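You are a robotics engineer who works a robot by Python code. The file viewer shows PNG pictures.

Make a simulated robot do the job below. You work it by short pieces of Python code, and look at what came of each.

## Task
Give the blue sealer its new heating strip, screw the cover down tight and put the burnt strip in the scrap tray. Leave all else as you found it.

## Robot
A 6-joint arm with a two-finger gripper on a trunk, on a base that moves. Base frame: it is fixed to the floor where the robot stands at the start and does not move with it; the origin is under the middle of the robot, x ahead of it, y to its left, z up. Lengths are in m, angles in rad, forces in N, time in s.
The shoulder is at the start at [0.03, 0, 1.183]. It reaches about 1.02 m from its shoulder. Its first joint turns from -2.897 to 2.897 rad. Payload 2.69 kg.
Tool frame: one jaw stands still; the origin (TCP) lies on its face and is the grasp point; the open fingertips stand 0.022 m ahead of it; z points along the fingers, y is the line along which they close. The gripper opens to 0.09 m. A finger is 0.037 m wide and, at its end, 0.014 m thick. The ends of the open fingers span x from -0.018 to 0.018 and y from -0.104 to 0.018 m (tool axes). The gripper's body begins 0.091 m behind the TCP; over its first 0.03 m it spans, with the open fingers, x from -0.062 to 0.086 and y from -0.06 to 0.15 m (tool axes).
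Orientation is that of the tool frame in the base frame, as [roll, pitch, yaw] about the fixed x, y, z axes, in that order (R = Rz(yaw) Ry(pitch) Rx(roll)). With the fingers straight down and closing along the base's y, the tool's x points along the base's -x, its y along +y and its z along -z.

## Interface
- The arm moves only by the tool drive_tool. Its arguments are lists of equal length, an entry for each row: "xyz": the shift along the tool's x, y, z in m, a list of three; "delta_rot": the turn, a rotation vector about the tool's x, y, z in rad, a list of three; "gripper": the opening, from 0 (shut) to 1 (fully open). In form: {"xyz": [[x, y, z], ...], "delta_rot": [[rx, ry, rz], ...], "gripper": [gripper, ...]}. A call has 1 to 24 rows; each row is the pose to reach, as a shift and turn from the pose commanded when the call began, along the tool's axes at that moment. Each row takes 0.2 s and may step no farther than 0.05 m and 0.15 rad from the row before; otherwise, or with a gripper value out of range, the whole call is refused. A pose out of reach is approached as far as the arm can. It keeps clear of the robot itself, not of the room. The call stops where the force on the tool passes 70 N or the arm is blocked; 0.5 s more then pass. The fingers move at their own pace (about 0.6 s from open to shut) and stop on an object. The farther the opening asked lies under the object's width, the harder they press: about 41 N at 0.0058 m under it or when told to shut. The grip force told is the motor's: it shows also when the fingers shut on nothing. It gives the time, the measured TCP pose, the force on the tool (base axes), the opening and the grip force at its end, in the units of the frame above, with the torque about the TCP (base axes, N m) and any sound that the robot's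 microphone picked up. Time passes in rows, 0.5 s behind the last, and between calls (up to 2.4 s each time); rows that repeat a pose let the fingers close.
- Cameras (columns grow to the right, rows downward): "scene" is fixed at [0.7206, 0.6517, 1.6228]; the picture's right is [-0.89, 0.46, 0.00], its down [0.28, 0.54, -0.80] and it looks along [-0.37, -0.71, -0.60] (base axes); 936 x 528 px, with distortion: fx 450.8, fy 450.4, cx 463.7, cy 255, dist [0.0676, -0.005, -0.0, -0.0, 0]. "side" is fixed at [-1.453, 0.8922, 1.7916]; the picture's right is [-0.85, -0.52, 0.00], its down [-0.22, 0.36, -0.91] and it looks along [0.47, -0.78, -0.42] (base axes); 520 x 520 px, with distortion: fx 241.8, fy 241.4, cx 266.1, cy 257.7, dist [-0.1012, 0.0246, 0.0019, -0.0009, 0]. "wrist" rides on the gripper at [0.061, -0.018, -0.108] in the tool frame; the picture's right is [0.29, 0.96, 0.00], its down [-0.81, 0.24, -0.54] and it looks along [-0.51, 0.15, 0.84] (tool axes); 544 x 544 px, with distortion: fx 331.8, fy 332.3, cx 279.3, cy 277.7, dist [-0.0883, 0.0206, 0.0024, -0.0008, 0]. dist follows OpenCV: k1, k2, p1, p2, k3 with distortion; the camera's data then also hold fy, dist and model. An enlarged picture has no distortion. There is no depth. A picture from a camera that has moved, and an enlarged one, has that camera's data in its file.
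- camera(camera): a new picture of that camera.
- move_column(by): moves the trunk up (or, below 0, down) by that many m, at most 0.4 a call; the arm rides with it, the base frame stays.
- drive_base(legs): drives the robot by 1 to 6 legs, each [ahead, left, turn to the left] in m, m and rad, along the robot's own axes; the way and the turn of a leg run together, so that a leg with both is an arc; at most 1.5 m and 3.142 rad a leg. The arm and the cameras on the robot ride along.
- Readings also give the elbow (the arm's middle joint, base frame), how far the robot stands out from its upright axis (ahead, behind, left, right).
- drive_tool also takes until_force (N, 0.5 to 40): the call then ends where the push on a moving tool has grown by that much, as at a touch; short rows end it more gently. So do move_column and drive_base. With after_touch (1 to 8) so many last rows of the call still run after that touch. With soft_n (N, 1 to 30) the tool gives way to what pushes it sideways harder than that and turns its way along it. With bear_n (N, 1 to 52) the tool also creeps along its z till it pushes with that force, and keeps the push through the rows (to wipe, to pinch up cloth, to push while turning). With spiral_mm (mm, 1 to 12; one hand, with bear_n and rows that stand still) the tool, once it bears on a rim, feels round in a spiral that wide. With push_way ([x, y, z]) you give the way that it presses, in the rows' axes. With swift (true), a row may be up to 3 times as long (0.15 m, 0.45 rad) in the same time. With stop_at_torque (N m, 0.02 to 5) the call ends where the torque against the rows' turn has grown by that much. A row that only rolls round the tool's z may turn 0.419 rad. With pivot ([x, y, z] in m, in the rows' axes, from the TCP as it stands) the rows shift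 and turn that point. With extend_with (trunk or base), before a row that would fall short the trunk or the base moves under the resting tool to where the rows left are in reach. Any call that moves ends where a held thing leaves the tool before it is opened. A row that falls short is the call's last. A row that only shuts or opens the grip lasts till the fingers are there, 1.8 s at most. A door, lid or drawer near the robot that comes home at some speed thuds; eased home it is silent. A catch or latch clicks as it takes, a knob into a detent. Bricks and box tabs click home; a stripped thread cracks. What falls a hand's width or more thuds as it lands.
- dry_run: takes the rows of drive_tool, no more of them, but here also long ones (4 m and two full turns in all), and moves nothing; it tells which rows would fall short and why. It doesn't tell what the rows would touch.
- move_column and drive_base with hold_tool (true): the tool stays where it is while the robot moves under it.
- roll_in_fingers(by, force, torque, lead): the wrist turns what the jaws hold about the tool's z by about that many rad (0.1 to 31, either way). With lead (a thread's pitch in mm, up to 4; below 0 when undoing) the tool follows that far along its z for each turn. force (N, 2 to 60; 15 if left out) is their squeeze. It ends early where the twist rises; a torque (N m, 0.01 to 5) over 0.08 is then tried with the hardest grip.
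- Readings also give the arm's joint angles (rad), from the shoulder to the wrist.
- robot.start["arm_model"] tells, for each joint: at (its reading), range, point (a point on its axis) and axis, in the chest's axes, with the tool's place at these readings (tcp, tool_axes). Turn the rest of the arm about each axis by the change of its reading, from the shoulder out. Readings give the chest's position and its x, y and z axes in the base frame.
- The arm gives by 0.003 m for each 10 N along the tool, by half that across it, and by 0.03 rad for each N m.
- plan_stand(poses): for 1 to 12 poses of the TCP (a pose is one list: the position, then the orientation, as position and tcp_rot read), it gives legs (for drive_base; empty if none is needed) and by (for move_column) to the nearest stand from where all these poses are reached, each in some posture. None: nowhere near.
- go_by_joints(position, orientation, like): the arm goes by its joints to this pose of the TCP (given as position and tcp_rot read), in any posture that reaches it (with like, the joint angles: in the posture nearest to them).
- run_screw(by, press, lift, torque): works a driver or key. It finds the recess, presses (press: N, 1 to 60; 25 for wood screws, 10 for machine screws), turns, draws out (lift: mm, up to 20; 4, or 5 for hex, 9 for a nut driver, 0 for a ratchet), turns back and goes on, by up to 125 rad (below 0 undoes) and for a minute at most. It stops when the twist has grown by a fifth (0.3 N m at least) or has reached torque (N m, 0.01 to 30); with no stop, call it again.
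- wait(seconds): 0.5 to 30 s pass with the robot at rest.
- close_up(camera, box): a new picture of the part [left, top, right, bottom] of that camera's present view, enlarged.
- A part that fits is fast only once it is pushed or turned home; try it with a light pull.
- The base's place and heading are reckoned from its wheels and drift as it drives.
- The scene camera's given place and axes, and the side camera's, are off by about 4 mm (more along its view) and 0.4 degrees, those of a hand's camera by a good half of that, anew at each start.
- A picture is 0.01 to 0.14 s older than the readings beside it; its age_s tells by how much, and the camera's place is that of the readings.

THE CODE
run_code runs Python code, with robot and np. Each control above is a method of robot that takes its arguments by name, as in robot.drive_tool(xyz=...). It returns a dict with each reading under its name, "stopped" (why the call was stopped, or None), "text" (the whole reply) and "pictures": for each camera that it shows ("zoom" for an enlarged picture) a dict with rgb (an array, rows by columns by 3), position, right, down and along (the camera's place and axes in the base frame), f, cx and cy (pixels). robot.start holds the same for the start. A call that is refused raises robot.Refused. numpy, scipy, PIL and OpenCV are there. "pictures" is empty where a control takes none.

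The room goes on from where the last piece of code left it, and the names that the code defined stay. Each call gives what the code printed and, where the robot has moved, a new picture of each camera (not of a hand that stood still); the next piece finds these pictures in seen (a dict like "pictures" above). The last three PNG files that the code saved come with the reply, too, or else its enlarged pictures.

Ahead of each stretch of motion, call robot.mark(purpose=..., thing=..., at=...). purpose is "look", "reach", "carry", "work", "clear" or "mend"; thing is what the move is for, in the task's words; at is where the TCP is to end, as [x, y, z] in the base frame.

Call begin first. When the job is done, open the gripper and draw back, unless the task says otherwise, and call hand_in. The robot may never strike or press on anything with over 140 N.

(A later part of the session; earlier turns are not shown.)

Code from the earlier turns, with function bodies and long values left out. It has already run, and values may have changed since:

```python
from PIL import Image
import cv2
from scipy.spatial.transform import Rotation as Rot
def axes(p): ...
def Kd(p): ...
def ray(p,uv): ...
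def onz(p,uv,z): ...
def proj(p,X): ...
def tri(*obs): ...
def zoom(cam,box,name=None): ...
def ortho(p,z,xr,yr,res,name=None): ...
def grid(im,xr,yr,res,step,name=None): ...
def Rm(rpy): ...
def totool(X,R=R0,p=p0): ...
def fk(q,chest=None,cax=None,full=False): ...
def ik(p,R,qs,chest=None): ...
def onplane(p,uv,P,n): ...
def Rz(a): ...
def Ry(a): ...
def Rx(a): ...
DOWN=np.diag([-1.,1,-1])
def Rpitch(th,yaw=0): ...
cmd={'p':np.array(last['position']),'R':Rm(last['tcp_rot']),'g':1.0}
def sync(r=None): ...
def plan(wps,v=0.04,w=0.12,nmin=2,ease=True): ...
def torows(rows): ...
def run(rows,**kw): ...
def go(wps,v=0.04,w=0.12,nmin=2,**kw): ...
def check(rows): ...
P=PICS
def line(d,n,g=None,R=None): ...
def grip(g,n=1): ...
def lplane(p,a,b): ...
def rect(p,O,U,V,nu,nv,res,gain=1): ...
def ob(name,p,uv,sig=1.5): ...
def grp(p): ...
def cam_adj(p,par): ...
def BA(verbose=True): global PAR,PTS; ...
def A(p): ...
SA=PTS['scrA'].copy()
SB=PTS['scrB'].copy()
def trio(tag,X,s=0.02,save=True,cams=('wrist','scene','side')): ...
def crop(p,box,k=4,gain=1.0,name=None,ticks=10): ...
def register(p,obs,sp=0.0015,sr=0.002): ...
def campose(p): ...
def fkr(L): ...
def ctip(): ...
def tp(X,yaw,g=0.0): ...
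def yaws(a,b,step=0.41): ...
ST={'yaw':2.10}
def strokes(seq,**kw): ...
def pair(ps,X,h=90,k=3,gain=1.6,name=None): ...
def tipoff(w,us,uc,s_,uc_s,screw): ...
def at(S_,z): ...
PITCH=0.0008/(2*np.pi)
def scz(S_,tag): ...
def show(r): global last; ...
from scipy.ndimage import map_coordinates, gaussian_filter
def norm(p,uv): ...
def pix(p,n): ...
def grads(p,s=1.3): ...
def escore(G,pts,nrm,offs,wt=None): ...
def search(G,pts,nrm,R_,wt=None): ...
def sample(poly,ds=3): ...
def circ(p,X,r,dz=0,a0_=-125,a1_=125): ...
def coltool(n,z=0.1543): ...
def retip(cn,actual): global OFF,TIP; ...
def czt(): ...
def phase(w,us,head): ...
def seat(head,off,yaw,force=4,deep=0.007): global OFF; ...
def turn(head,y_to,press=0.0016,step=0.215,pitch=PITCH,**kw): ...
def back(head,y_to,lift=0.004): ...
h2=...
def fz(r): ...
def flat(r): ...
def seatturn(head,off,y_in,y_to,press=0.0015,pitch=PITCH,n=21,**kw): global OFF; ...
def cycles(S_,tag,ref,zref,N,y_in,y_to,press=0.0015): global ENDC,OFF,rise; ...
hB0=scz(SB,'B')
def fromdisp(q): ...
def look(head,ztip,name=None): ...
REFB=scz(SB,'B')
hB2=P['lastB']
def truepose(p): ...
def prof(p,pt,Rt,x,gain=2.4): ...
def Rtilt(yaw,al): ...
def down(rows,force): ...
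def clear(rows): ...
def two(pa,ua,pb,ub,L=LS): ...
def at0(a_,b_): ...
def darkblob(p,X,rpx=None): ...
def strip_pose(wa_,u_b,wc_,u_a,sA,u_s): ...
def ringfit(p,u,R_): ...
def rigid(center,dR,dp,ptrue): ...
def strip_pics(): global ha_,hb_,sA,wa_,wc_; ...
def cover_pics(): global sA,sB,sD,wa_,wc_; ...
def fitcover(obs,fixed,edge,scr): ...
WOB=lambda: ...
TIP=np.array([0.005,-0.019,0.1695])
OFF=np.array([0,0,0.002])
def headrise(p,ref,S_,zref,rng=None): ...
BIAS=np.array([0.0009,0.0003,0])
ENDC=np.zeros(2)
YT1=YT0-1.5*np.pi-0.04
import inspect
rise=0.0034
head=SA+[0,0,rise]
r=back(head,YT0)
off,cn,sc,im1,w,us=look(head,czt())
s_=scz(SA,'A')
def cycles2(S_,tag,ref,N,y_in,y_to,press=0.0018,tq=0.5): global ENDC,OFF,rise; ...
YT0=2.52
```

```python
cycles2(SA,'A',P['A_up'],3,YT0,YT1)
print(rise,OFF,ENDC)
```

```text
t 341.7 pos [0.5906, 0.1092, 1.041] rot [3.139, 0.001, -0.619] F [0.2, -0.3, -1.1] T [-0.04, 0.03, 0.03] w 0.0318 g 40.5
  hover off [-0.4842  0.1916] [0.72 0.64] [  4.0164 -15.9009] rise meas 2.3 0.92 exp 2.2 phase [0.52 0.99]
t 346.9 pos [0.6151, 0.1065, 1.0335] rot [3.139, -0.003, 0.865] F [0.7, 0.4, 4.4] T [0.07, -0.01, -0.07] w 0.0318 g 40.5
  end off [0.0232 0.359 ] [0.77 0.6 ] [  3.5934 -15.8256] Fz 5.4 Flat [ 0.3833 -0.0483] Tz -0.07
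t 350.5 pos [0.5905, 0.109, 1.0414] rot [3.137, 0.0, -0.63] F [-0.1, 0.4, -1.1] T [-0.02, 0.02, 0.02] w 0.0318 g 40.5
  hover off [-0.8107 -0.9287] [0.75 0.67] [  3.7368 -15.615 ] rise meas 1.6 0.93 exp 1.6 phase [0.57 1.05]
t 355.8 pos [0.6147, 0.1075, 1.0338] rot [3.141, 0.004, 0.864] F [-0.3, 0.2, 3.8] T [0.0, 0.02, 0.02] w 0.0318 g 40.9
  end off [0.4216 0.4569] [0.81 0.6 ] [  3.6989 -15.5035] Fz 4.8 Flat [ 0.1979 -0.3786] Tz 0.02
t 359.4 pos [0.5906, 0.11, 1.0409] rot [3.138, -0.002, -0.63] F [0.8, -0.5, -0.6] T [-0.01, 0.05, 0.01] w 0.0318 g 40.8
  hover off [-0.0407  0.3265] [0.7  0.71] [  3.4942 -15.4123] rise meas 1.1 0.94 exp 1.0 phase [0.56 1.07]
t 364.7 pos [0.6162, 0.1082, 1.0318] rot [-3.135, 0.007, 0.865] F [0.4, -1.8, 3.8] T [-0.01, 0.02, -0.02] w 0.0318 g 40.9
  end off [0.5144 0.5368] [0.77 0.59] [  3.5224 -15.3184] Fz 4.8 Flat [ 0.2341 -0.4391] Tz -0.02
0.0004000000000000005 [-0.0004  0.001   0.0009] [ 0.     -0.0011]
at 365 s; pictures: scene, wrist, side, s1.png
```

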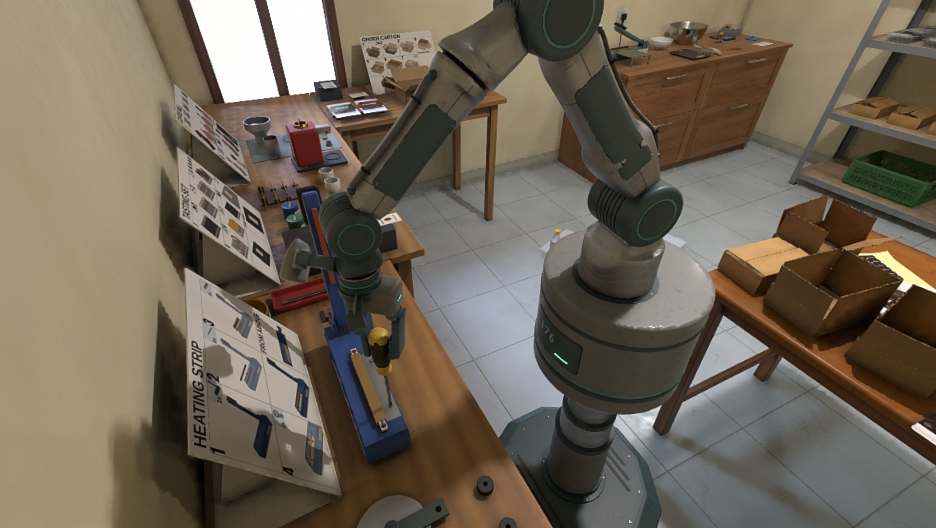

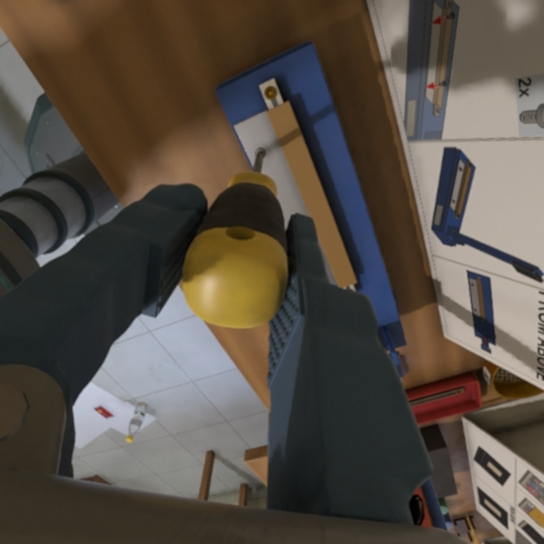

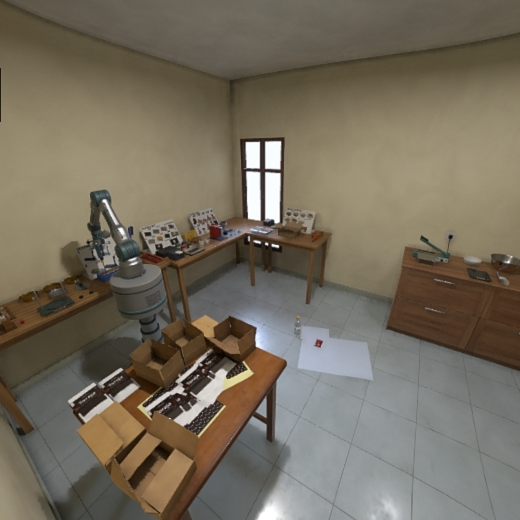

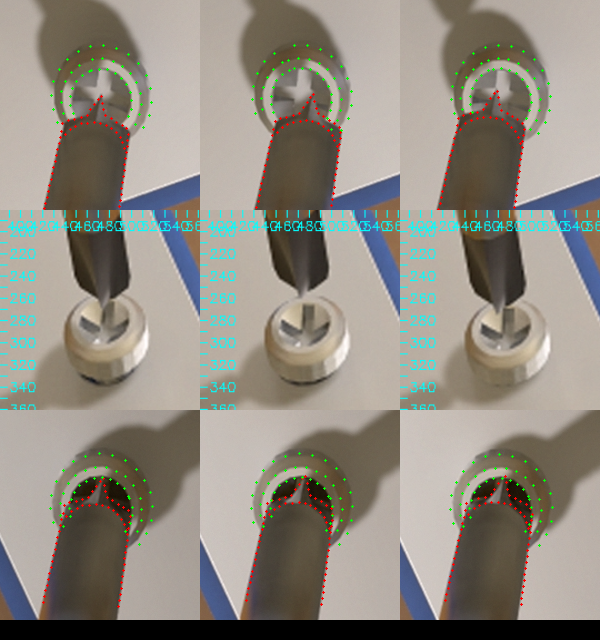

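```python
head=SA+[0,0,rise]
r=back(head,YT0)
off,cn,sc,im1,w,us=look(head,czt());print('hover off',off*1e3,sc,coltool(cn)[:2]*1e3)
s_=scz(SA,'A');P['A_pre']=s_;print(headrise(s_,P['A_up'],SA,0.004),headrise(s_,P['A1scene'],SA,0.0),headrise(P['A1scene'],P['A_up'],SA,0.004));print('phase',phase(w,us,head))
Image.fromarray(im1).save('s1.png');pair([P['A_up'],s_,P['A1scene']],SA+[0,0,0.004],k=2,name='s2')
```

```text
t 368.2 pos [0.5902, 0.1078, 1.0394] rot [3.135, -0.002, -0.629] F [1.0, -1.0, -1.0] T [-0.01, 0.0, -0.02] w 0.0318 g 41.2
hover off [-0.8114 -1.2433] (np.float64(0.72), np.float64(0.66)) [  3.3506 -15.2358]
(np.float64(0.0004999999999999948), 0.9074530986212588, 0.5) (np.float64(0.0003499999999999952), 0.9715574877442513, 0.0) (np.float64(9.999999999999593e-05), 0.93588257415847, 0.0)
phase (np.float64(0.5392135121059), np.float64(1.0210176124166828))
at 368 s; pictures: scene, wrist, side, s1.png, s2.png
```

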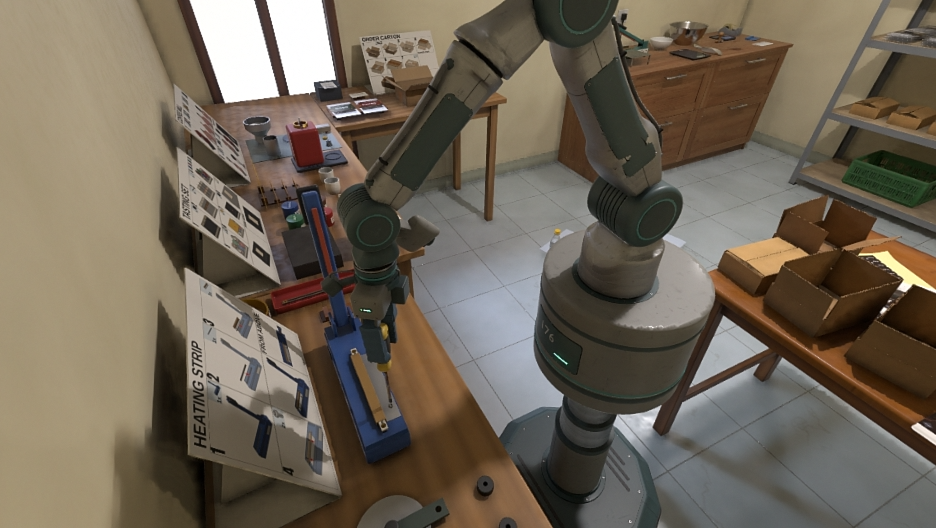

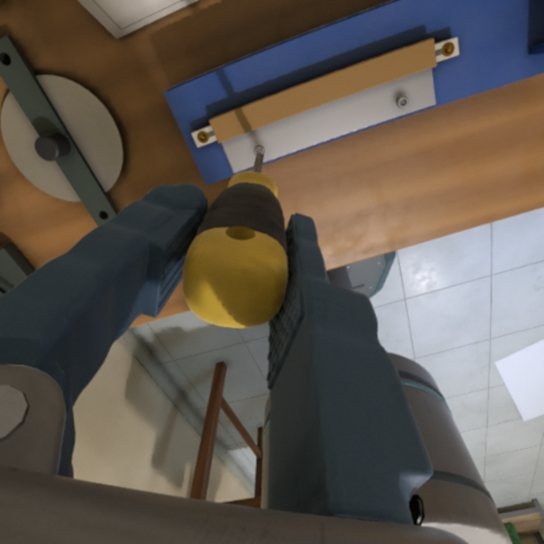

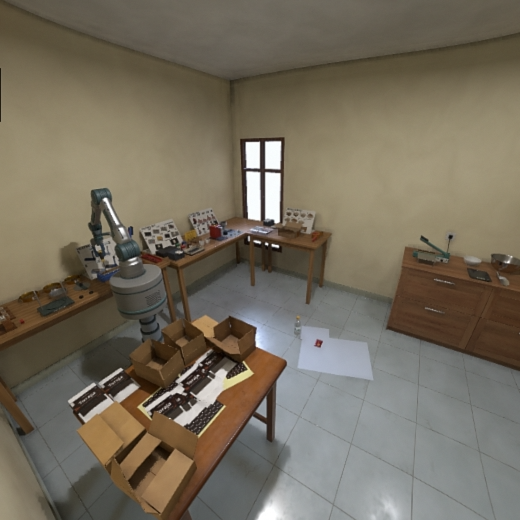

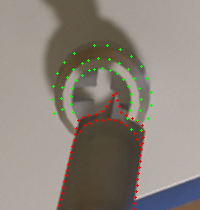

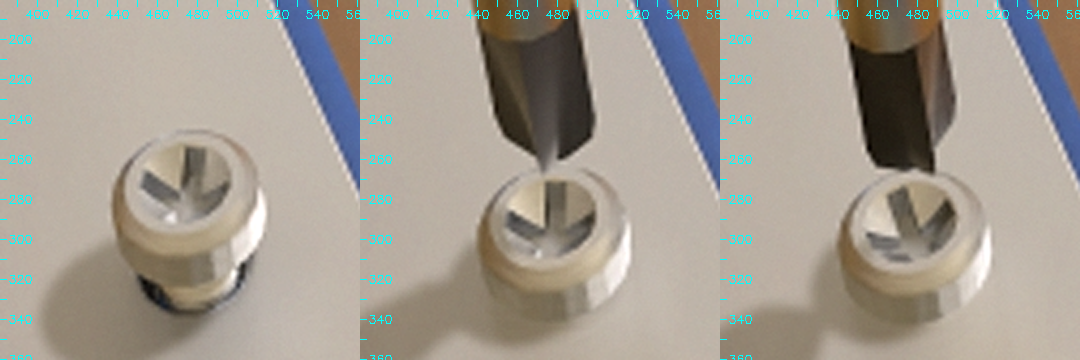

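```python
def wrap(a): return (a+np.pi)%(2*np.pi)-np.pi
def tipat(head,y,y_in,press):
    t=np.clip((y_in-y)/4.79,0,1)
    return at(head[:2]+ENDC*t,head[2]-0.0035-press+PITCH*(y-y_in))-Rz(y)@DOWN@BIAS*0.5
def tighten(head,y_in,steps,press,tq,seat=False):
    seq=[];y=ST['yaw']
    if seat:
        y=y_in;z=head[2]-0.0035
        seq=[(at(head,head[2]+0.0015),y),(at(head,z+0.0015),y),(at(head,z-0.0012),y)]
    for i,d in enumerate(steps):
        y=y-d;pr=press if not seat else min(press,0.0015+0.0005*i)
        seq.append((tipat(head,y,y_in,pr),y))
    r=strokes(seq,stop_at_torque=tq)
    if r['stopped']:
        y=wrap(r['tcp_rot'][2]+np.pi);ST['yaw']=y
        cmd['p'],cmd['R'],_=tp(tipat(head,y,y_in,press),y)
    print('yaw',ST['yaw'],'turned',y_in-ST['yaw'],'Fz',fz(r),'Tz',r['torque'][2],'flat',flat(r))
    return r
retip(cn,np.r_[head[:2]+off,0])
OFF=OFF+np.r_[(ctip()-OFF)[:2]-(head[:2]+off),0]
r=tighten(head,YT0,[0.08]+[0.148]*14+[0.11]*6,0.0038,0.25,seat=True)
print(r['text'])
```

```text
t 373.6 pos [0.6138, 0.1371, 1.0308] rot [-3.132, 0.005, 2.846] F [-0.5, 0.1, 10.5] T [-0.35, 0.08, -0.02] w 0.0318 g 41.0
yaw -0.29199999999999976 turned 2.812 Fz 11.5 Tz -0.02 flat [ 0.0444 -0.9127]
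clock: 373.6
position: [0.6138, 0.1371, 1.0308]
tcp_rot: [-3.132, 0.005, 2.846]
ft_force: [-0.5, 0.1, 10.5]
torque: [-0.35, 0.08, -0.02]
gripper_width: 0.0318
grip_force: 41.0
joint angles: [-0.003, 0.496, 0.0, 1.906, -0.017, 0.737, 0.311]
elbow: [0.325, 0.1416, 1.5226]
joints allow a turn about the tool's z of: [2.618, -3.316]
trunk travel left (down, up): [-0.252, 0.288]
robot x, y, heading: [0.0717, 0.1382, -0.001]
stands out: [0.659, 0.27, 0.27, 0.27]
chest position: [0.072, 0.1386, 1.1841]
chest axes: [[1.0, -0.0001, -0.002], [0.0001, 1.0, 0.0], [0.002, 0.0, 1.0]]
at 374 s; pictures: scene, wrist, side
```

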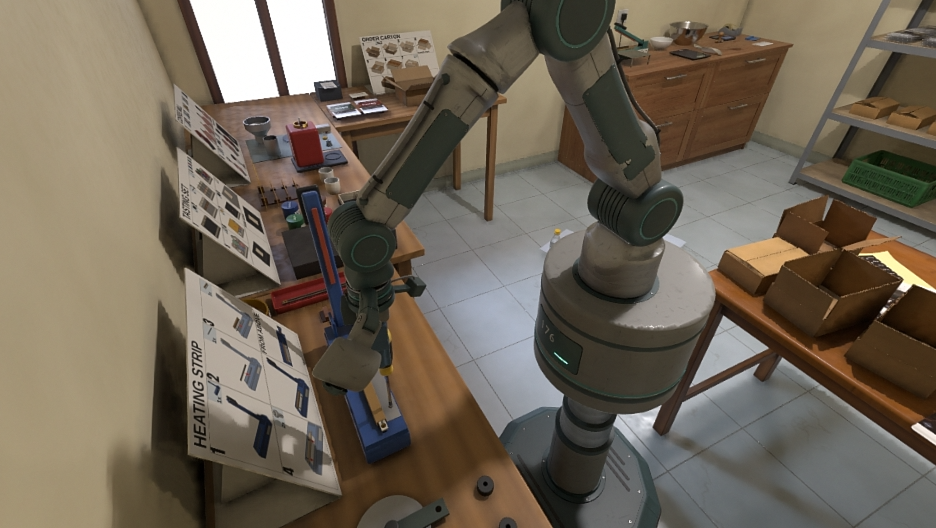

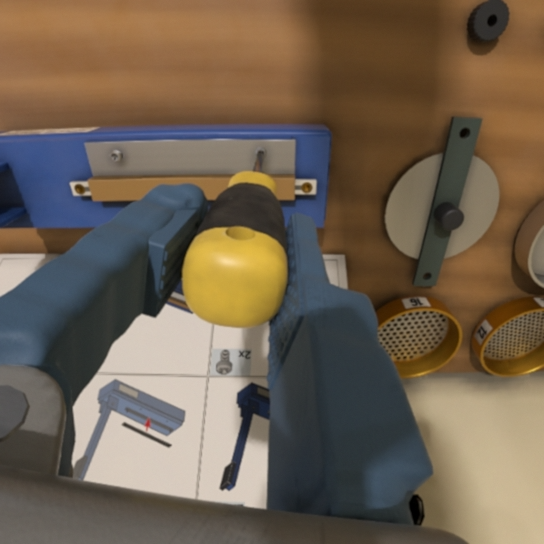

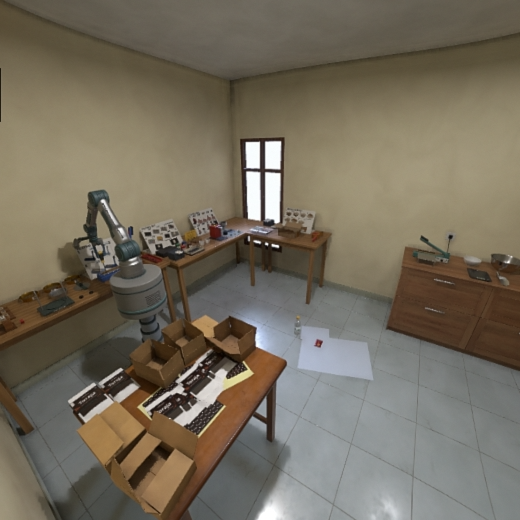

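```python
r=tighten(head,YT0,[0.08]*24,0.0042,0.22)
print(r['text'])
off,cn,sc,im2,w,us=look(SA,SA[2]-0.0035);print(off*1e3,sc,coltool(cn)[:2]*1e3)
s_=scz(SA,'A');print(headrise(s_,P['A1scene'],SA,0.0))
Image.fromarray(im2).save('s1.png');pair([P['A_pre'],s_,P['A1scene']],SA+[0,0,0.004],k=2,name='s2')
```

```text
t 377.6 pos [0.6223, 0.1238, 1.0321] rot [-3.132, 0.007, 1.93] F [-0.2, 0.1, 0.8] T [-0.09, -0.01, -0.02] w 0.0318 g 40.8
  >> ['stopped in row 13: the torque grew by the amount asked; the commanded pose is now the measured one']
yaw -1.2115926535897934 turned 3.7315926535897934 Fz 1.8 Tz -0.02 flat [ 0.2503 -0.4822]
clock: 377.6
position: [0.6223, 0.1238, 1.0321]
tcp_rot: [-3.132, 0.007, 1.93]
ft_force: [-0.2, 0.1, 0.8]
torque: [-0.09, -0.01, -0.02]
gripper_width: 0.0318
grip_force: 40.8
joint angles: [0.023, 0.515, 0.0, 1.869, -0.014, 0.761, 1.199]
elbow: [0.3333, 0.1311, 1.5181]
joints allow a turn about the tool's z of: [1.745, -4.189]
trunk travel left (down, up): [-0.252, 0.288]
robot x, y, heading: [0.0718, 0.1382, -0.001]
stands out: [0.724, 0.27, 0.27, 0.27]
chest position: [0.0739, 0.1377, 1.1825]
chest axes: [[1.0, -0.0002, -0.0031], [0.0002, 1.0, -0.0001], [0.0031, 0.0001, 1.0]]
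stopped in row 13: the torque grew by the amount asked; the commanded pose is now the measured one
[0.1181 0.2436] (np.float64(0.74), np.float64(0.5)) [  3.442  -15.0203]
(np.float64(-0.0006500000000000013), 0.8988052012558516, -0.5)
at 378 s; pictures: scene, wrist, side, s1.png, s2.png
```

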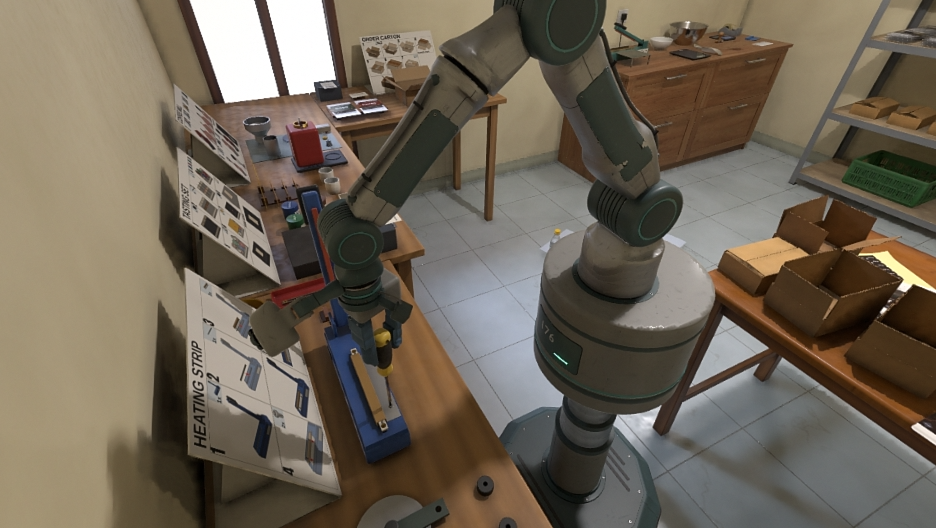

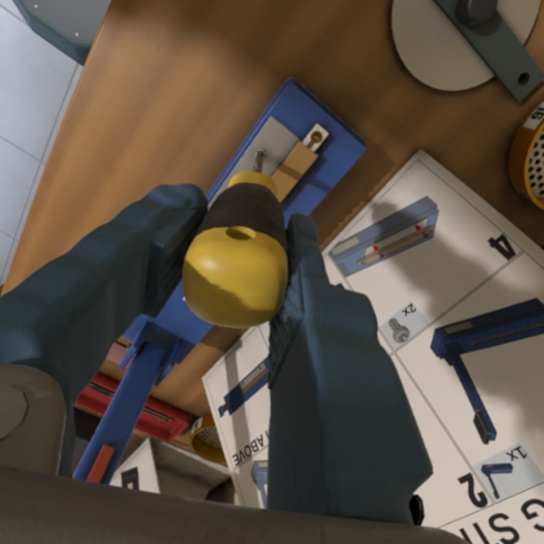

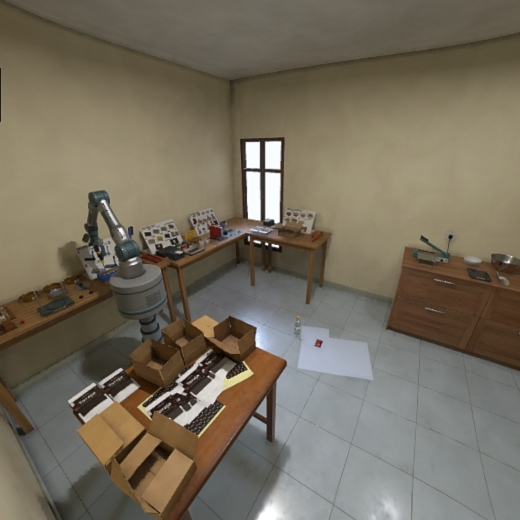

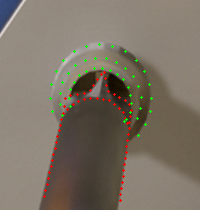

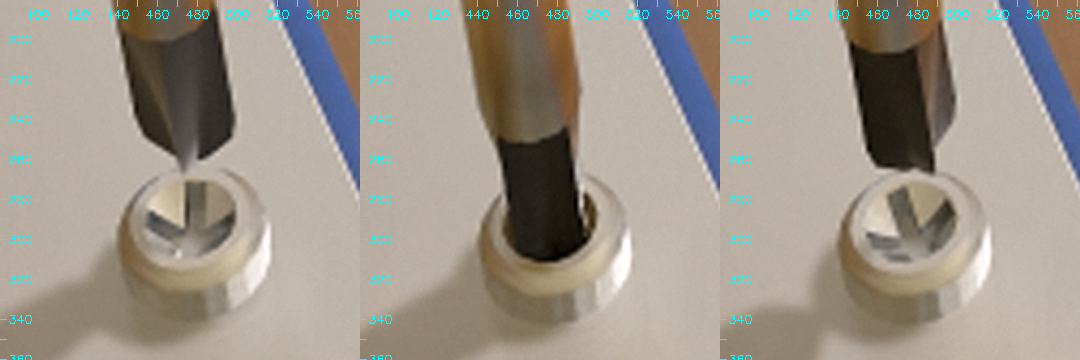

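```python
def nip(press,angs,tq):
    pre=[0.5*press,press] if press>0.0005 else []
    xyz=[[0,0,float(z)] for z in pre]+[[0,0,float(press)]]*len(angs)
    rot=[[0,0,0.0]]*len(pre)+[[0,0,float(a)] for a in angs]
    r=show(robot.drive_tool(xyz=xyz,delta_rot=rot,gripper=[0.0]*len(xyz),pivot=TIP.tolist(),stop_at_torque=tq))
    if r['stopped']: sync(r)
    else:
        t=ctip()+cmd['R']@np.array(xyz[-1]);cmd['R']=cmd['R']@Rz(angs[-1]);cmd['p']=t-cmd['R']@TIP
    ST['yaw']=wrap(Rot.from_matrix(cmd['R']).as_euler('xyz')[2]+np.pi)
    print('yaw cmd',ST['yaw'],'meas',wrap(r['tcp_rot'][2]+np.pi),'Fz',fz(r),'Tz',r['torque'][2],'flat',flat(r))
    return r
sync(r)
r=nip(0.004,[0.03,0.06,0.09,0.11,0.13],0.55)
print(r['text'])
off,cn,sc,im2,w,us=look(SA,SA[2]-0.0035);print(off*1e3,sc,coltool(cn)[:2]*1e3)
s2=scz(SA,'A')
Image.fromarray(im2).save('s1.png');pair([s_,s2,P['A1scene']],SA+[0,0,0.004],k=2,name='s2')
```

```text
t 379.4 pos [0.6225, 0.1219, 1.0315] rot [-3.129, 0.002, 1.807] F [-0.5, 0.9, 10.2] T [0.13, 0.32, 0.21] w 0.0318 g 40.8
yaw cmd -1.341591017136242 meas -1.3345926535897927 Fz 11.2 Tz 0.21 flat [-0.6254  0.8794]
clock: 379.4
position: [0.6225, 0.1219, 1.0315]
tcp_rot: [-3.129, 0.002, 1.807]
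ft_force: [-0.5, 0.9, 10.2]
torque: [0.13, 0.32, 0.21]
gripper_width: 0.0318
grip_force: 40.8
joint angles: [0.03, 0.522, 0.0, 1.857, -0.007, 0.771, 1.309]
elbow: [0.338, 0.1299, 1.5144]
joints allow a turn about the tool's z of: [1.571, -4.189]
trunk travel left (down, up): [-0.252, 0.288]
robot x, y, heading: [0.0717, 0.1382, -0.001]
stands out: [0.723, 0.27, 0.27, 0.27]
chest position: [0.0722, 0.1384, 1.1836]
chest axes: [[1.0, -0.0001, -0.0025], [0.0001, 1.0, 0.0001], [0.0025, -0.0001, 1.0]]
[0.3085 0.4185] (np.float64(0.77), np.float64(0.49)) [  3.3758 -15.0027]
at 379 s; pictures: scene, wrist, side, s1.png, s2.png
```

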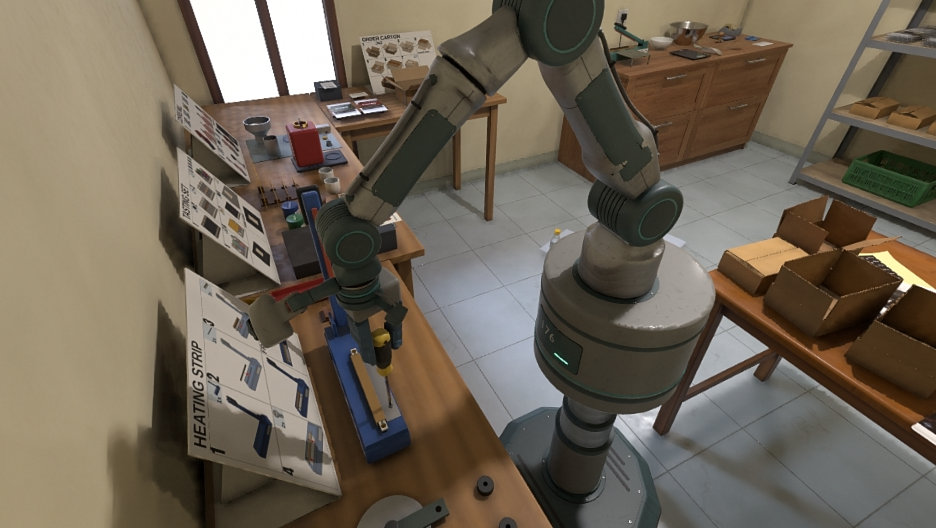

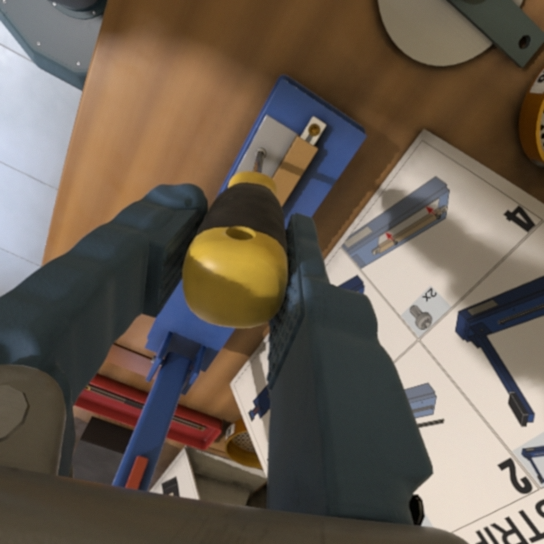

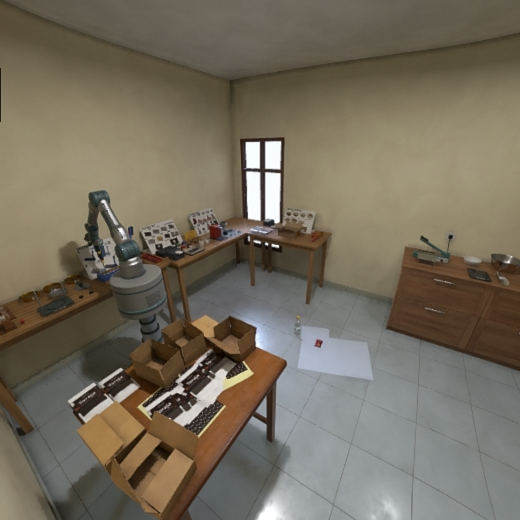

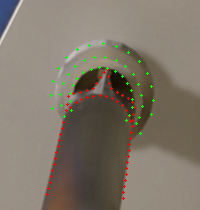

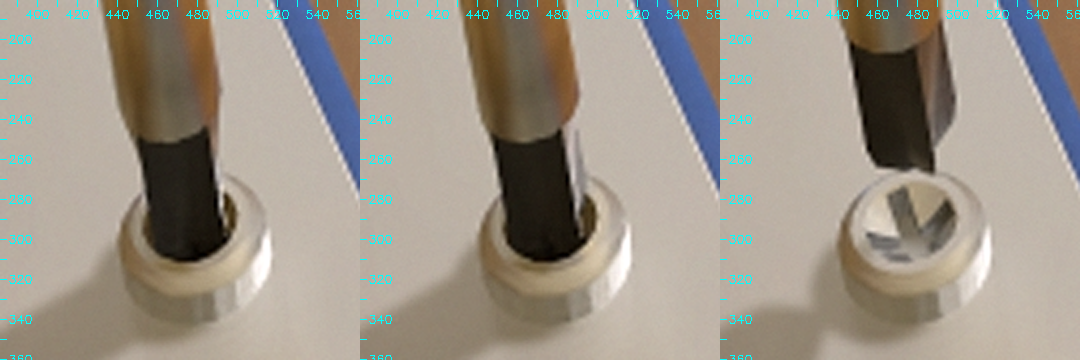

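```python
r=nip(0.001,[0.04,0.08,0.12,0.15],0.45)
print(r['text'])
off,cn,sc,im2,w,us=look(SA,SA[2]-0.0035);print(off*1e3,sc,coltool(cn)[:2]*1e3)
s3=scz(SA,'A')
Image.fromarray(im2).save('s1.png');pair([s_,s2,s3],SA+[0,0,0.004],k=2,name='s2')
```

```text
t 381.0 pos [0.6236, 0.1204, 1.0331] rot [-3.131, 0.005, 1.66] F [-1.1, 0.6, 12.1] T [0.03, 0.32, 0.3] w 0.0318 g 40.6
yaw cmd -1.491592069036371 meas -1.481592653589793 Fz 13.1 Tz 0.3 flat [-0.4371  0.1262]
clock: 381.0
position: [0.6236, 0.1204, 1.0331]
tcp_rot: [-3.131, 0.005, 1.66]
ft_force: [-1.1, 0.6, 12.1]
torque: [0.03, 0.32, 0.3]
gripper_width: 0.0318
grip_force: 40.6
joint angles: [0.033, 0.522, 0.0, 1.859, -0.01, 0.77, 1.457]
elbow: [0.338, 0.1299, 1.5144]
joints allow a turn about the tool's z of: [1.396, -4.363]
trunk travel left (down, up): [-0.252, 0.288]
robot x, y, heading: [0.0717, 0.1382, -0.001]
stands out: [0.72, 0.27, 0.27, 0.27]
chest position: [0.0717, 0.1385, 1.1836]
chest axes: [[1.0, -0.0001, -0.0021], [0.0001, 1.0, -0.0001], [0.0021, 0.0001, 1.0]]
[0.271  0.4562] (np.float64(0.74), np.float64(0.51)) [  3.3758 -15.0027]
at 381 s; pictures: scene, wrist, side, s1.png, s2.png
```

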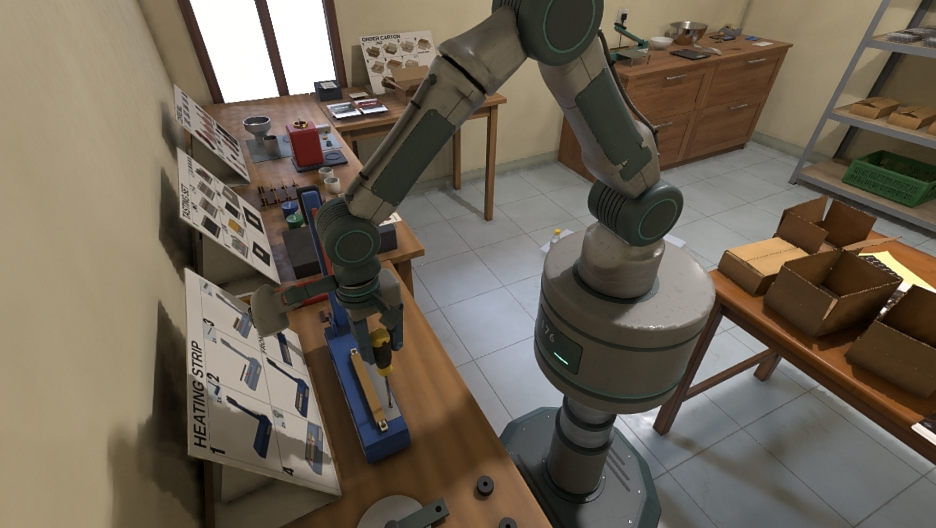

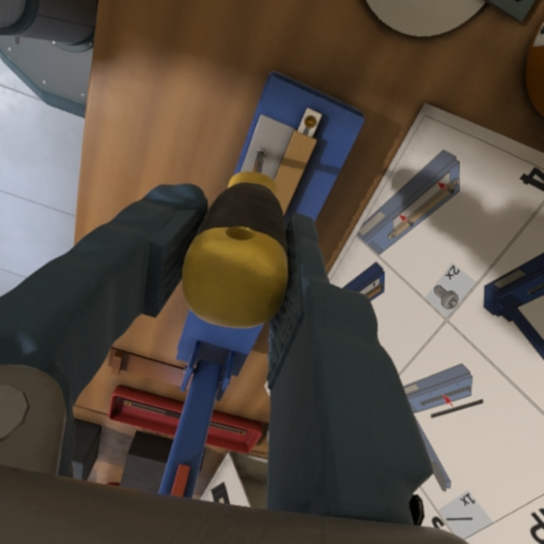

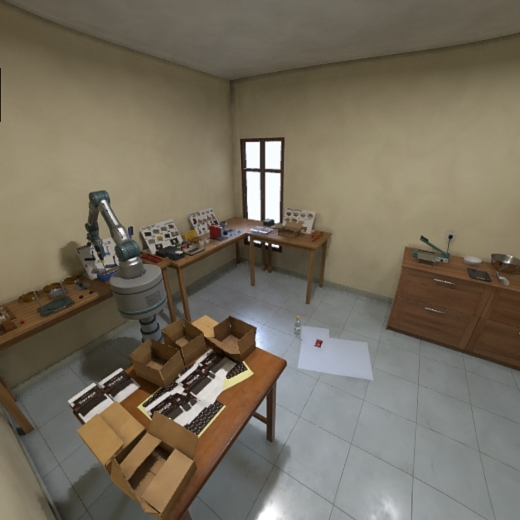

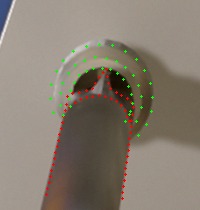

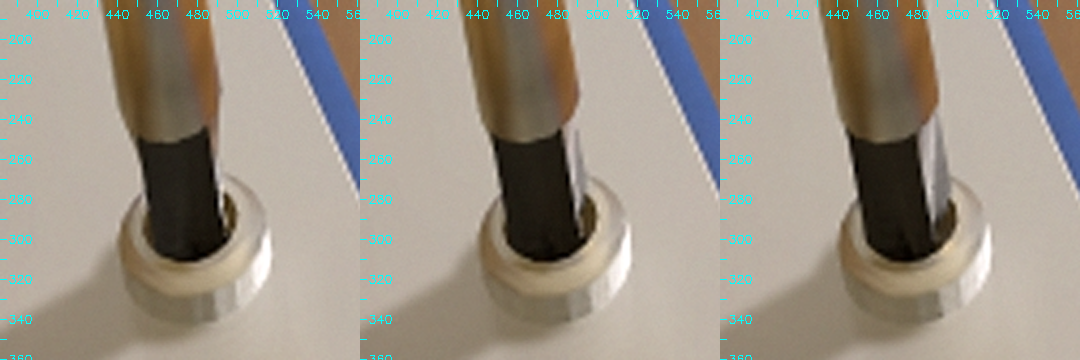

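```python
a=zoom('scene',[180,265,350,500]);b=zoom('wrist',[340,130,544,544])
Image.fromarray(a['rgb']).rotate(-100,expand=True).save('s1.png');Image.fromarray(b['rgb']).save('s2.png')
```

```text
at 381 s; pictures: s1.png, s2.png
```

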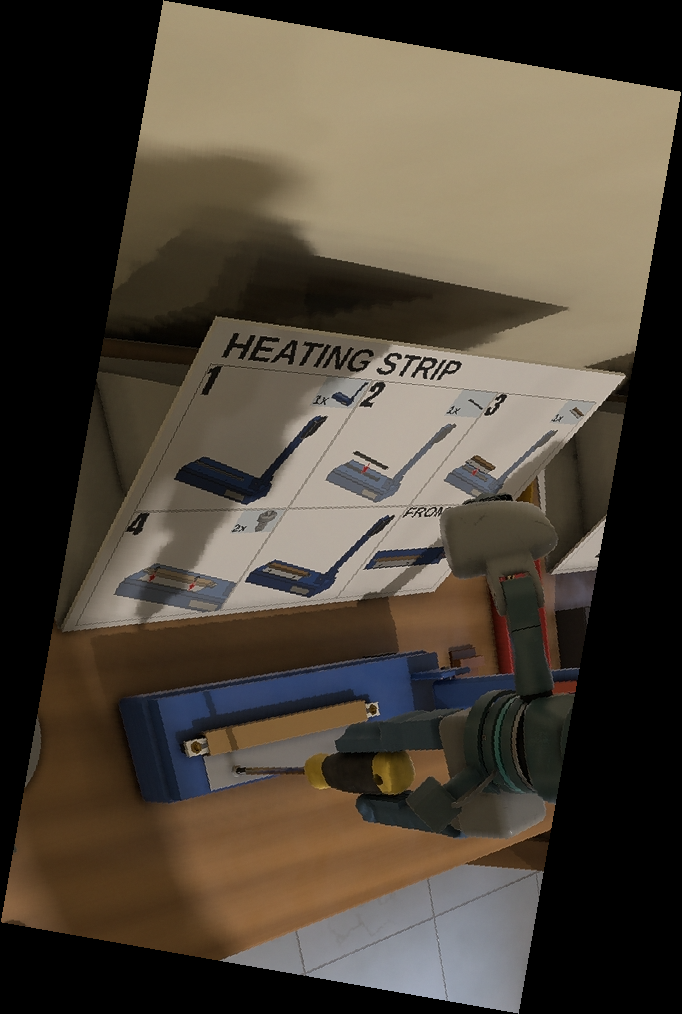

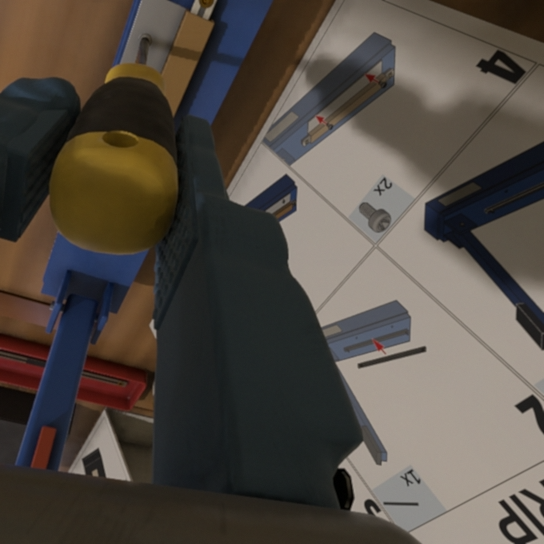

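```python
r=nip(0.0008,[0.04,0.09,0.14,0.19,0.24,0.27],0.4)
print(r['text'])
off,cn,sc,im2,w,us=look(SA,SA[2]-0.0035);print(off*1e3,sc,coltool(cn)[:2]*1e3)
s4=scz(SA,'A')
Image.fromarray(im2).save('s1.png');pair([s2,s3,s4],SA+[0,0,0.004],k=2,name='s2')
```

```text
t 383.1 pos [0.6226, 0.1147, 1.0323] rot [-3.129, 0.009, 1.393] F [-0.2, 0.2, 12.1] T [0.1, 0.39, 0.44] w 0.0318 g 40.9
yaw cmd -1.7616014142074494 meas -1.7485926535897933 Fz 13.1 Tz 0.44 flat [-0.8806  0.2051]
clock: 383.1
position: [0.6226, 0.1147, 1.0323]
tcp_rot: [-3.129, 0.009, 1.393]
ft_force: [-0.2, 0.2, 12.1]
torque: [0.1, 0.39, 0.44]
gripper_width: 0.0318
grip_force: 40.9
joint angles: [0.042, 0.522, 0.0, 1.857, -0.009, 0.773, 1.714]
elbow: [0.3346, 0.1268, 1.5143]
joints allow a turn about the tool's z of: [1.222, -4.712]
trunk travel left (down, up): [-0.252, 0.288]
robot x, y, heading: [0.0717, 0.1382, -0.001]
stands out: [0.71, 0.27, 0.27, 0.27]
chest position: [0.0717, 0.1386, 1.1836]
chest axes: [[1.0, -0.0001, -0.0022], [0.0001, 1.0, -0.0001], [0.0022, 0.0001, 1.0]]
[0.4049 0.528 ] (np.float64(0.76), np.float64(0.5)) [  3.5287 -14.9697]
at 383 s; pictures: scene, wrist, side, s1.png, s2.png
```

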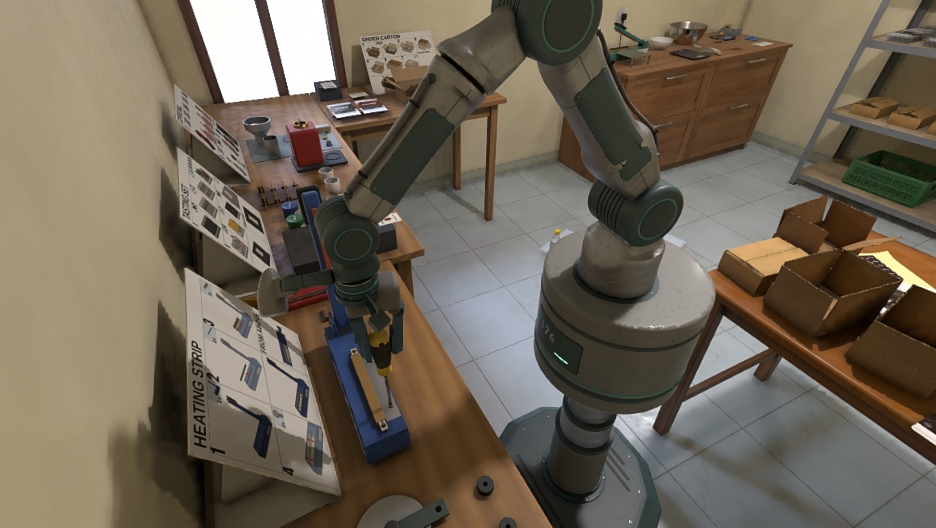

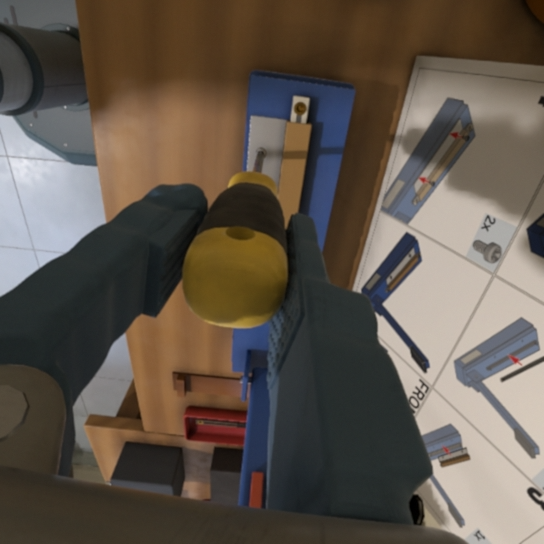

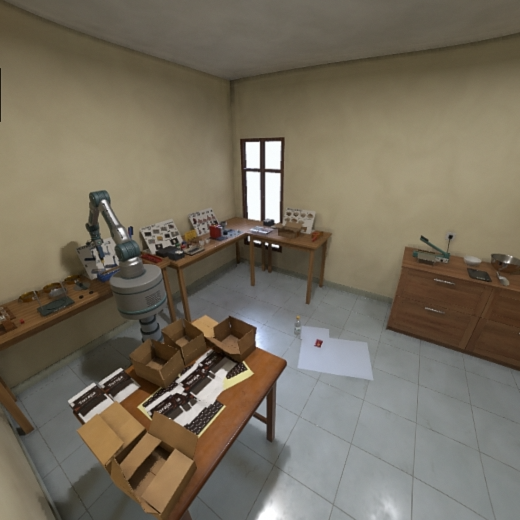

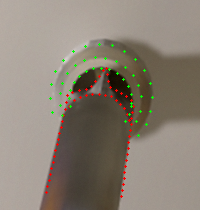

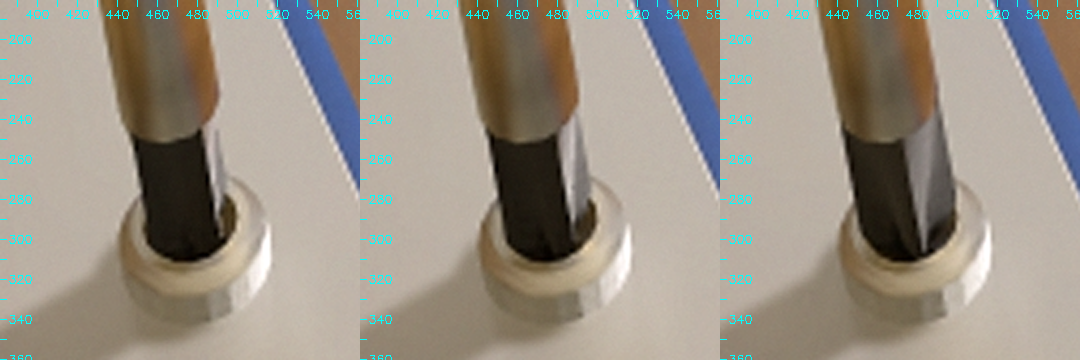

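```python
r=nip(0.0005,[0.04,0.09,0.14,0.17],0.3)
print(r['text'])
off,cn,sc,im2,w,us=look(SA,SA[2]-0.0035);print(off*1e3,sc,coltool(cn)[:2]*1e3)
s5=scz(SA,'A')
Image.fromarray(im2).save('s1.png');pair([s3,s4,s5],SA+[0,0,0.004],k=2,name='s2')
print(ctip()-OFF,czt(),Rot.from_matrix(cmd['R']).as_euler('xyz'))
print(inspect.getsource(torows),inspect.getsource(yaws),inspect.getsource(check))
```

```text
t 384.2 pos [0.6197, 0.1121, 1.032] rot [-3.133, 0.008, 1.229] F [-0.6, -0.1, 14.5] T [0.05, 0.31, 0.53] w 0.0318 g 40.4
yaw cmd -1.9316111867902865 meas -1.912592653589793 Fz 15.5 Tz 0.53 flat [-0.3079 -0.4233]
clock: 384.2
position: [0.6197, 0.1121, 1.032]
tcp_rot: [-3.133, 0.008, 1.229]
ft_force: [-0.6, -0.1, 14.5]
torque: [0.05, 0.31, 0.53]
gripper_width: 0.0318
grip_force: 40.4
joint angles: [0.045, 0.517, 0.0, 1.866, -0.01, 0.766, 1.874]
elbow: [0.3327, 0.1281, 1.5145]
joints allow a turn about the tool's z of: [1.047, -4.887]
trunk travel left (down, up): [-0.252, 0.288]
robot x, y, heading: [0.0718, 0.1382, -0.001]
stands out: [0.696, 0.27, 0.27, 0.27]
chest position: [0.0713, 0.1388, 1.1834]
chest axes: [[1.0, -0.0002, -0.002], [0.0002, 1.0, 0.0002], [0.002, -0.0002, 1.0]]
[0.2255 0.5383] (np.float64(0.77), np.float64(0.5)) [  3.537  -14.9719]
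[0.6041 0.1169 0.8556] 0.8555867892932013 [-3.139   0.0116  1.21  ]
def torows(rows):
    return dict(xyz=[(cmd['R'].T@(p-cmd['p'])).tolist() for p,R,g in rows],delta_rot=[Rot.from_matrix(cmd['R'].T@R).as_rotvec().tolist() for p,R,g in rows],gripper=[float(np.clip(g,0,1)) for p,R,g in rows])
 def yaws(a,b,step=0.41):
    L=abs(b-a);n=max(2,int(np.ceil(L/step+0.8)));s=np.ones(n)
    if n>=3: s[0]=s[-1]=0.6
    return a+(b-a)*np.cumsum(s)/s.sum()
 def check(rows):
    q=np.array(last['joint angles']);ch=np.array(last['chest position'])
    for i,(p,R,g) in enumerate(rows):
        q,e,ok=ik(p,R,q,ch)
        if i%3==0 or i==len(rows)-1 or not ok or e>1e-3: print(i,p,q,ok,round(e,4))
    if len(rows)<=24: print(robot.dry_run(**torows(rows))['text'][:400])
at 384 s; pictures: scene, wrist, side, s1.png, s2.png
```

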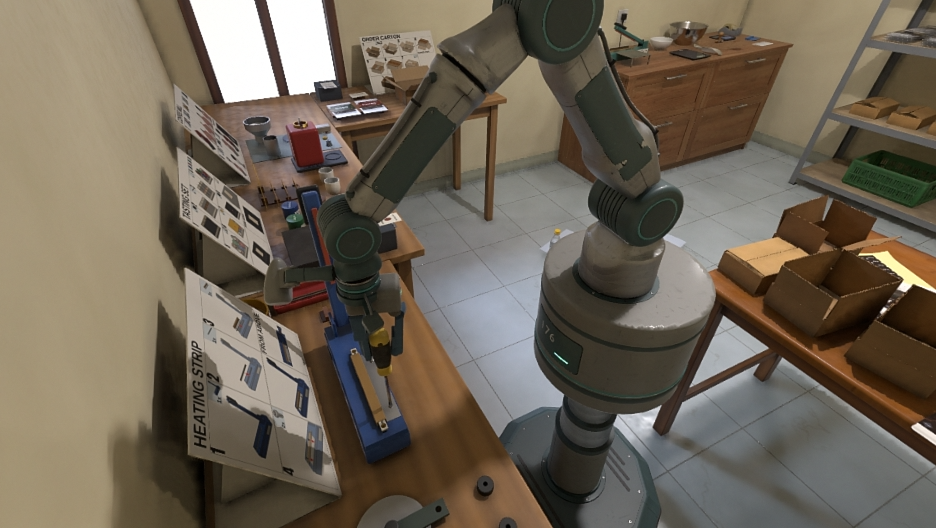

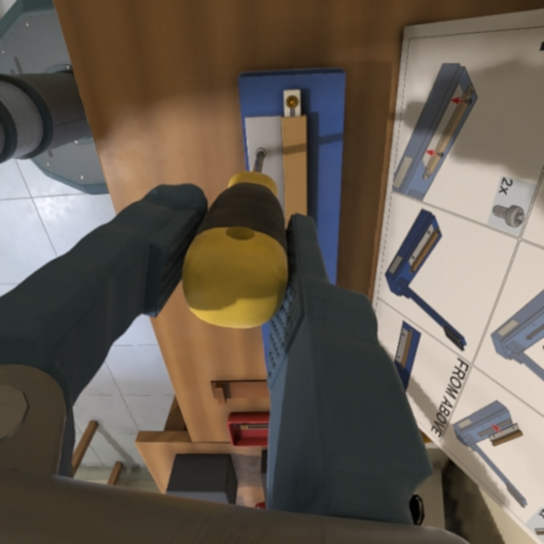

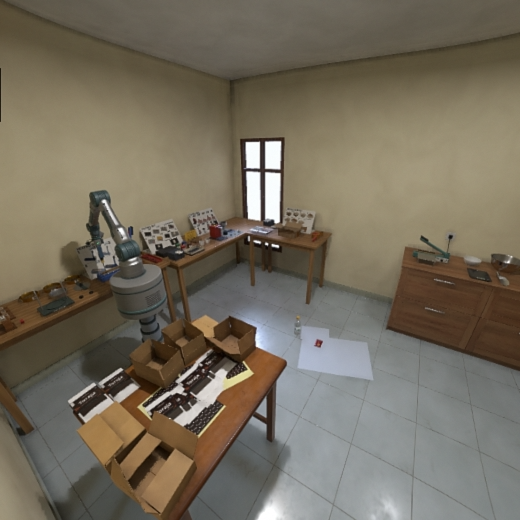

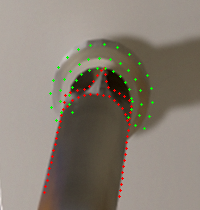

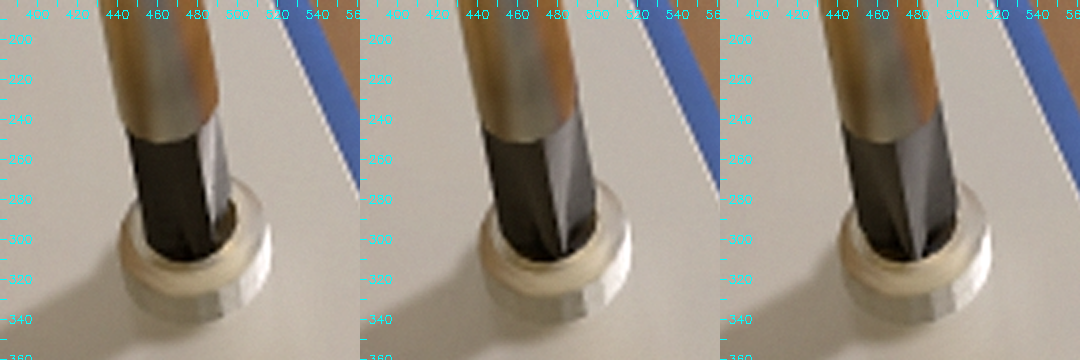

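```python
def tiprows(seq,**kw):
    """seq: (commanded tip position, R); pivot at the tip; turns may pass pi"""
    t0=ctip();xyz=[];rot=[];prev=np.zeros(3)
    for X,R in seq:
        xyz.append((cmd['R'].T@(np.array(X)-t0)).tolist())
        v=Rot.from_matrix(cmd['R'].T@R).as_rotvec();n=np.linalg.norm(v)
        if n>1e-6:
            v2=v*(n-2*np.pi)/n
            if np.linalg.norm(v2-prev)<np.linalg.norm(v-prev): v=v2
        rot.append(v.tolist());prev=v
    r=show(robot.drive_tool(xyz=xyz,delta_rot=rot,gripper=[0.0]*len(seq),pivot=TIP.tolist(),**kw))
    if r['stopped']: sync(r)
    else: cmd['R']=seq[-1][1];cmd['p']=np.array(seq[-1][0])-cmd['R']@TIP
    ST['yaw']=wrap(Rot.from_matrix(cmd['R']).as_euler('xyz')[2]+np.pi)
    return r
YB0,YB1=2.65,-2.14
rise=0.004;head=SB+[0,0,rise]
t0=ctip();R0=Rz(0.07)@cmd['R'];y0=ST['yaw']+0.07
a=at(t0,SA[2]+0.014+OFF[2]);b=head+OFF+[0,0,0.005]
seq=[(t0+[0,0,0.003],R0),(t0+[0,0,0.009],R0),(a,R0)]
ys=yaws(y0,YB0,0.36)
for y in ys:
    u=(y-y0)/(YB0-y0);s=u*u*(3-2*u)
    seq.append((a+(b-a)*s+[0,0,0.012*np.sin(np.pi*u)],Rz(y)@DOWN))
check([(X-R@TIP,R,0.0) for X,R in seq])
sB=scz(SB,'B');print(headrise(sB,P['B_up'],SB,0.004));pair([P['B_up'],sB],SB+[0,0,0.004],k=2,name='s2')
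```

```text
0 [0.6205 0.113  1.0289] [ 0.0507  0.5292  0.      1.8637 -0.0155  0.7542  1.8222] True 0.0
3 [0.6208 0.1138 1.0515] [ 0.054   0.4919  0.      1.8531 -0.      0.7967  1.6025] True 0.0
6 [0.6169 0.1096 1.0579] [ 0.0624  0.475   0.      1.8608 -0.      0.8059  0.5687] True 0.0
9 [0.601  0.0777 1.0593] [ 0.1273  0.4483  0.      1.9026 -0.      0.7908 -0.5215] True 0.0
12 [0.5886 0.0297 1.0547] [ 0.2255  0.4479  0.      1.9188 -0.      0.775  -1.6451] True 0.0
15 [ 0.5916 -0.0074  1.0465] [ 0.2946  0.4846  0.      1.8829 -0.      0.7741 -2.7396] True 0.0
16 [ 0.5941 -0.0105  1.0448] [ 0.2991  0.4936  0.      1.8729 -0.      0.7752 -2.9491] True 0.0
would fall short: row 13, 14, 15, 16, 17 (row 13: joint 6 at its end (1 is at the shoulder); short by 0.003 m and 1.623 rad; another posture of the arm reaches the last pose; with extend_with the robot looks for a place from which the rows are in reach)
(np.float64(0.0024499999999999878), 0.63964217146509, -2.5)
at 384 s; pictures: scene, wrist, side, s2.png
```

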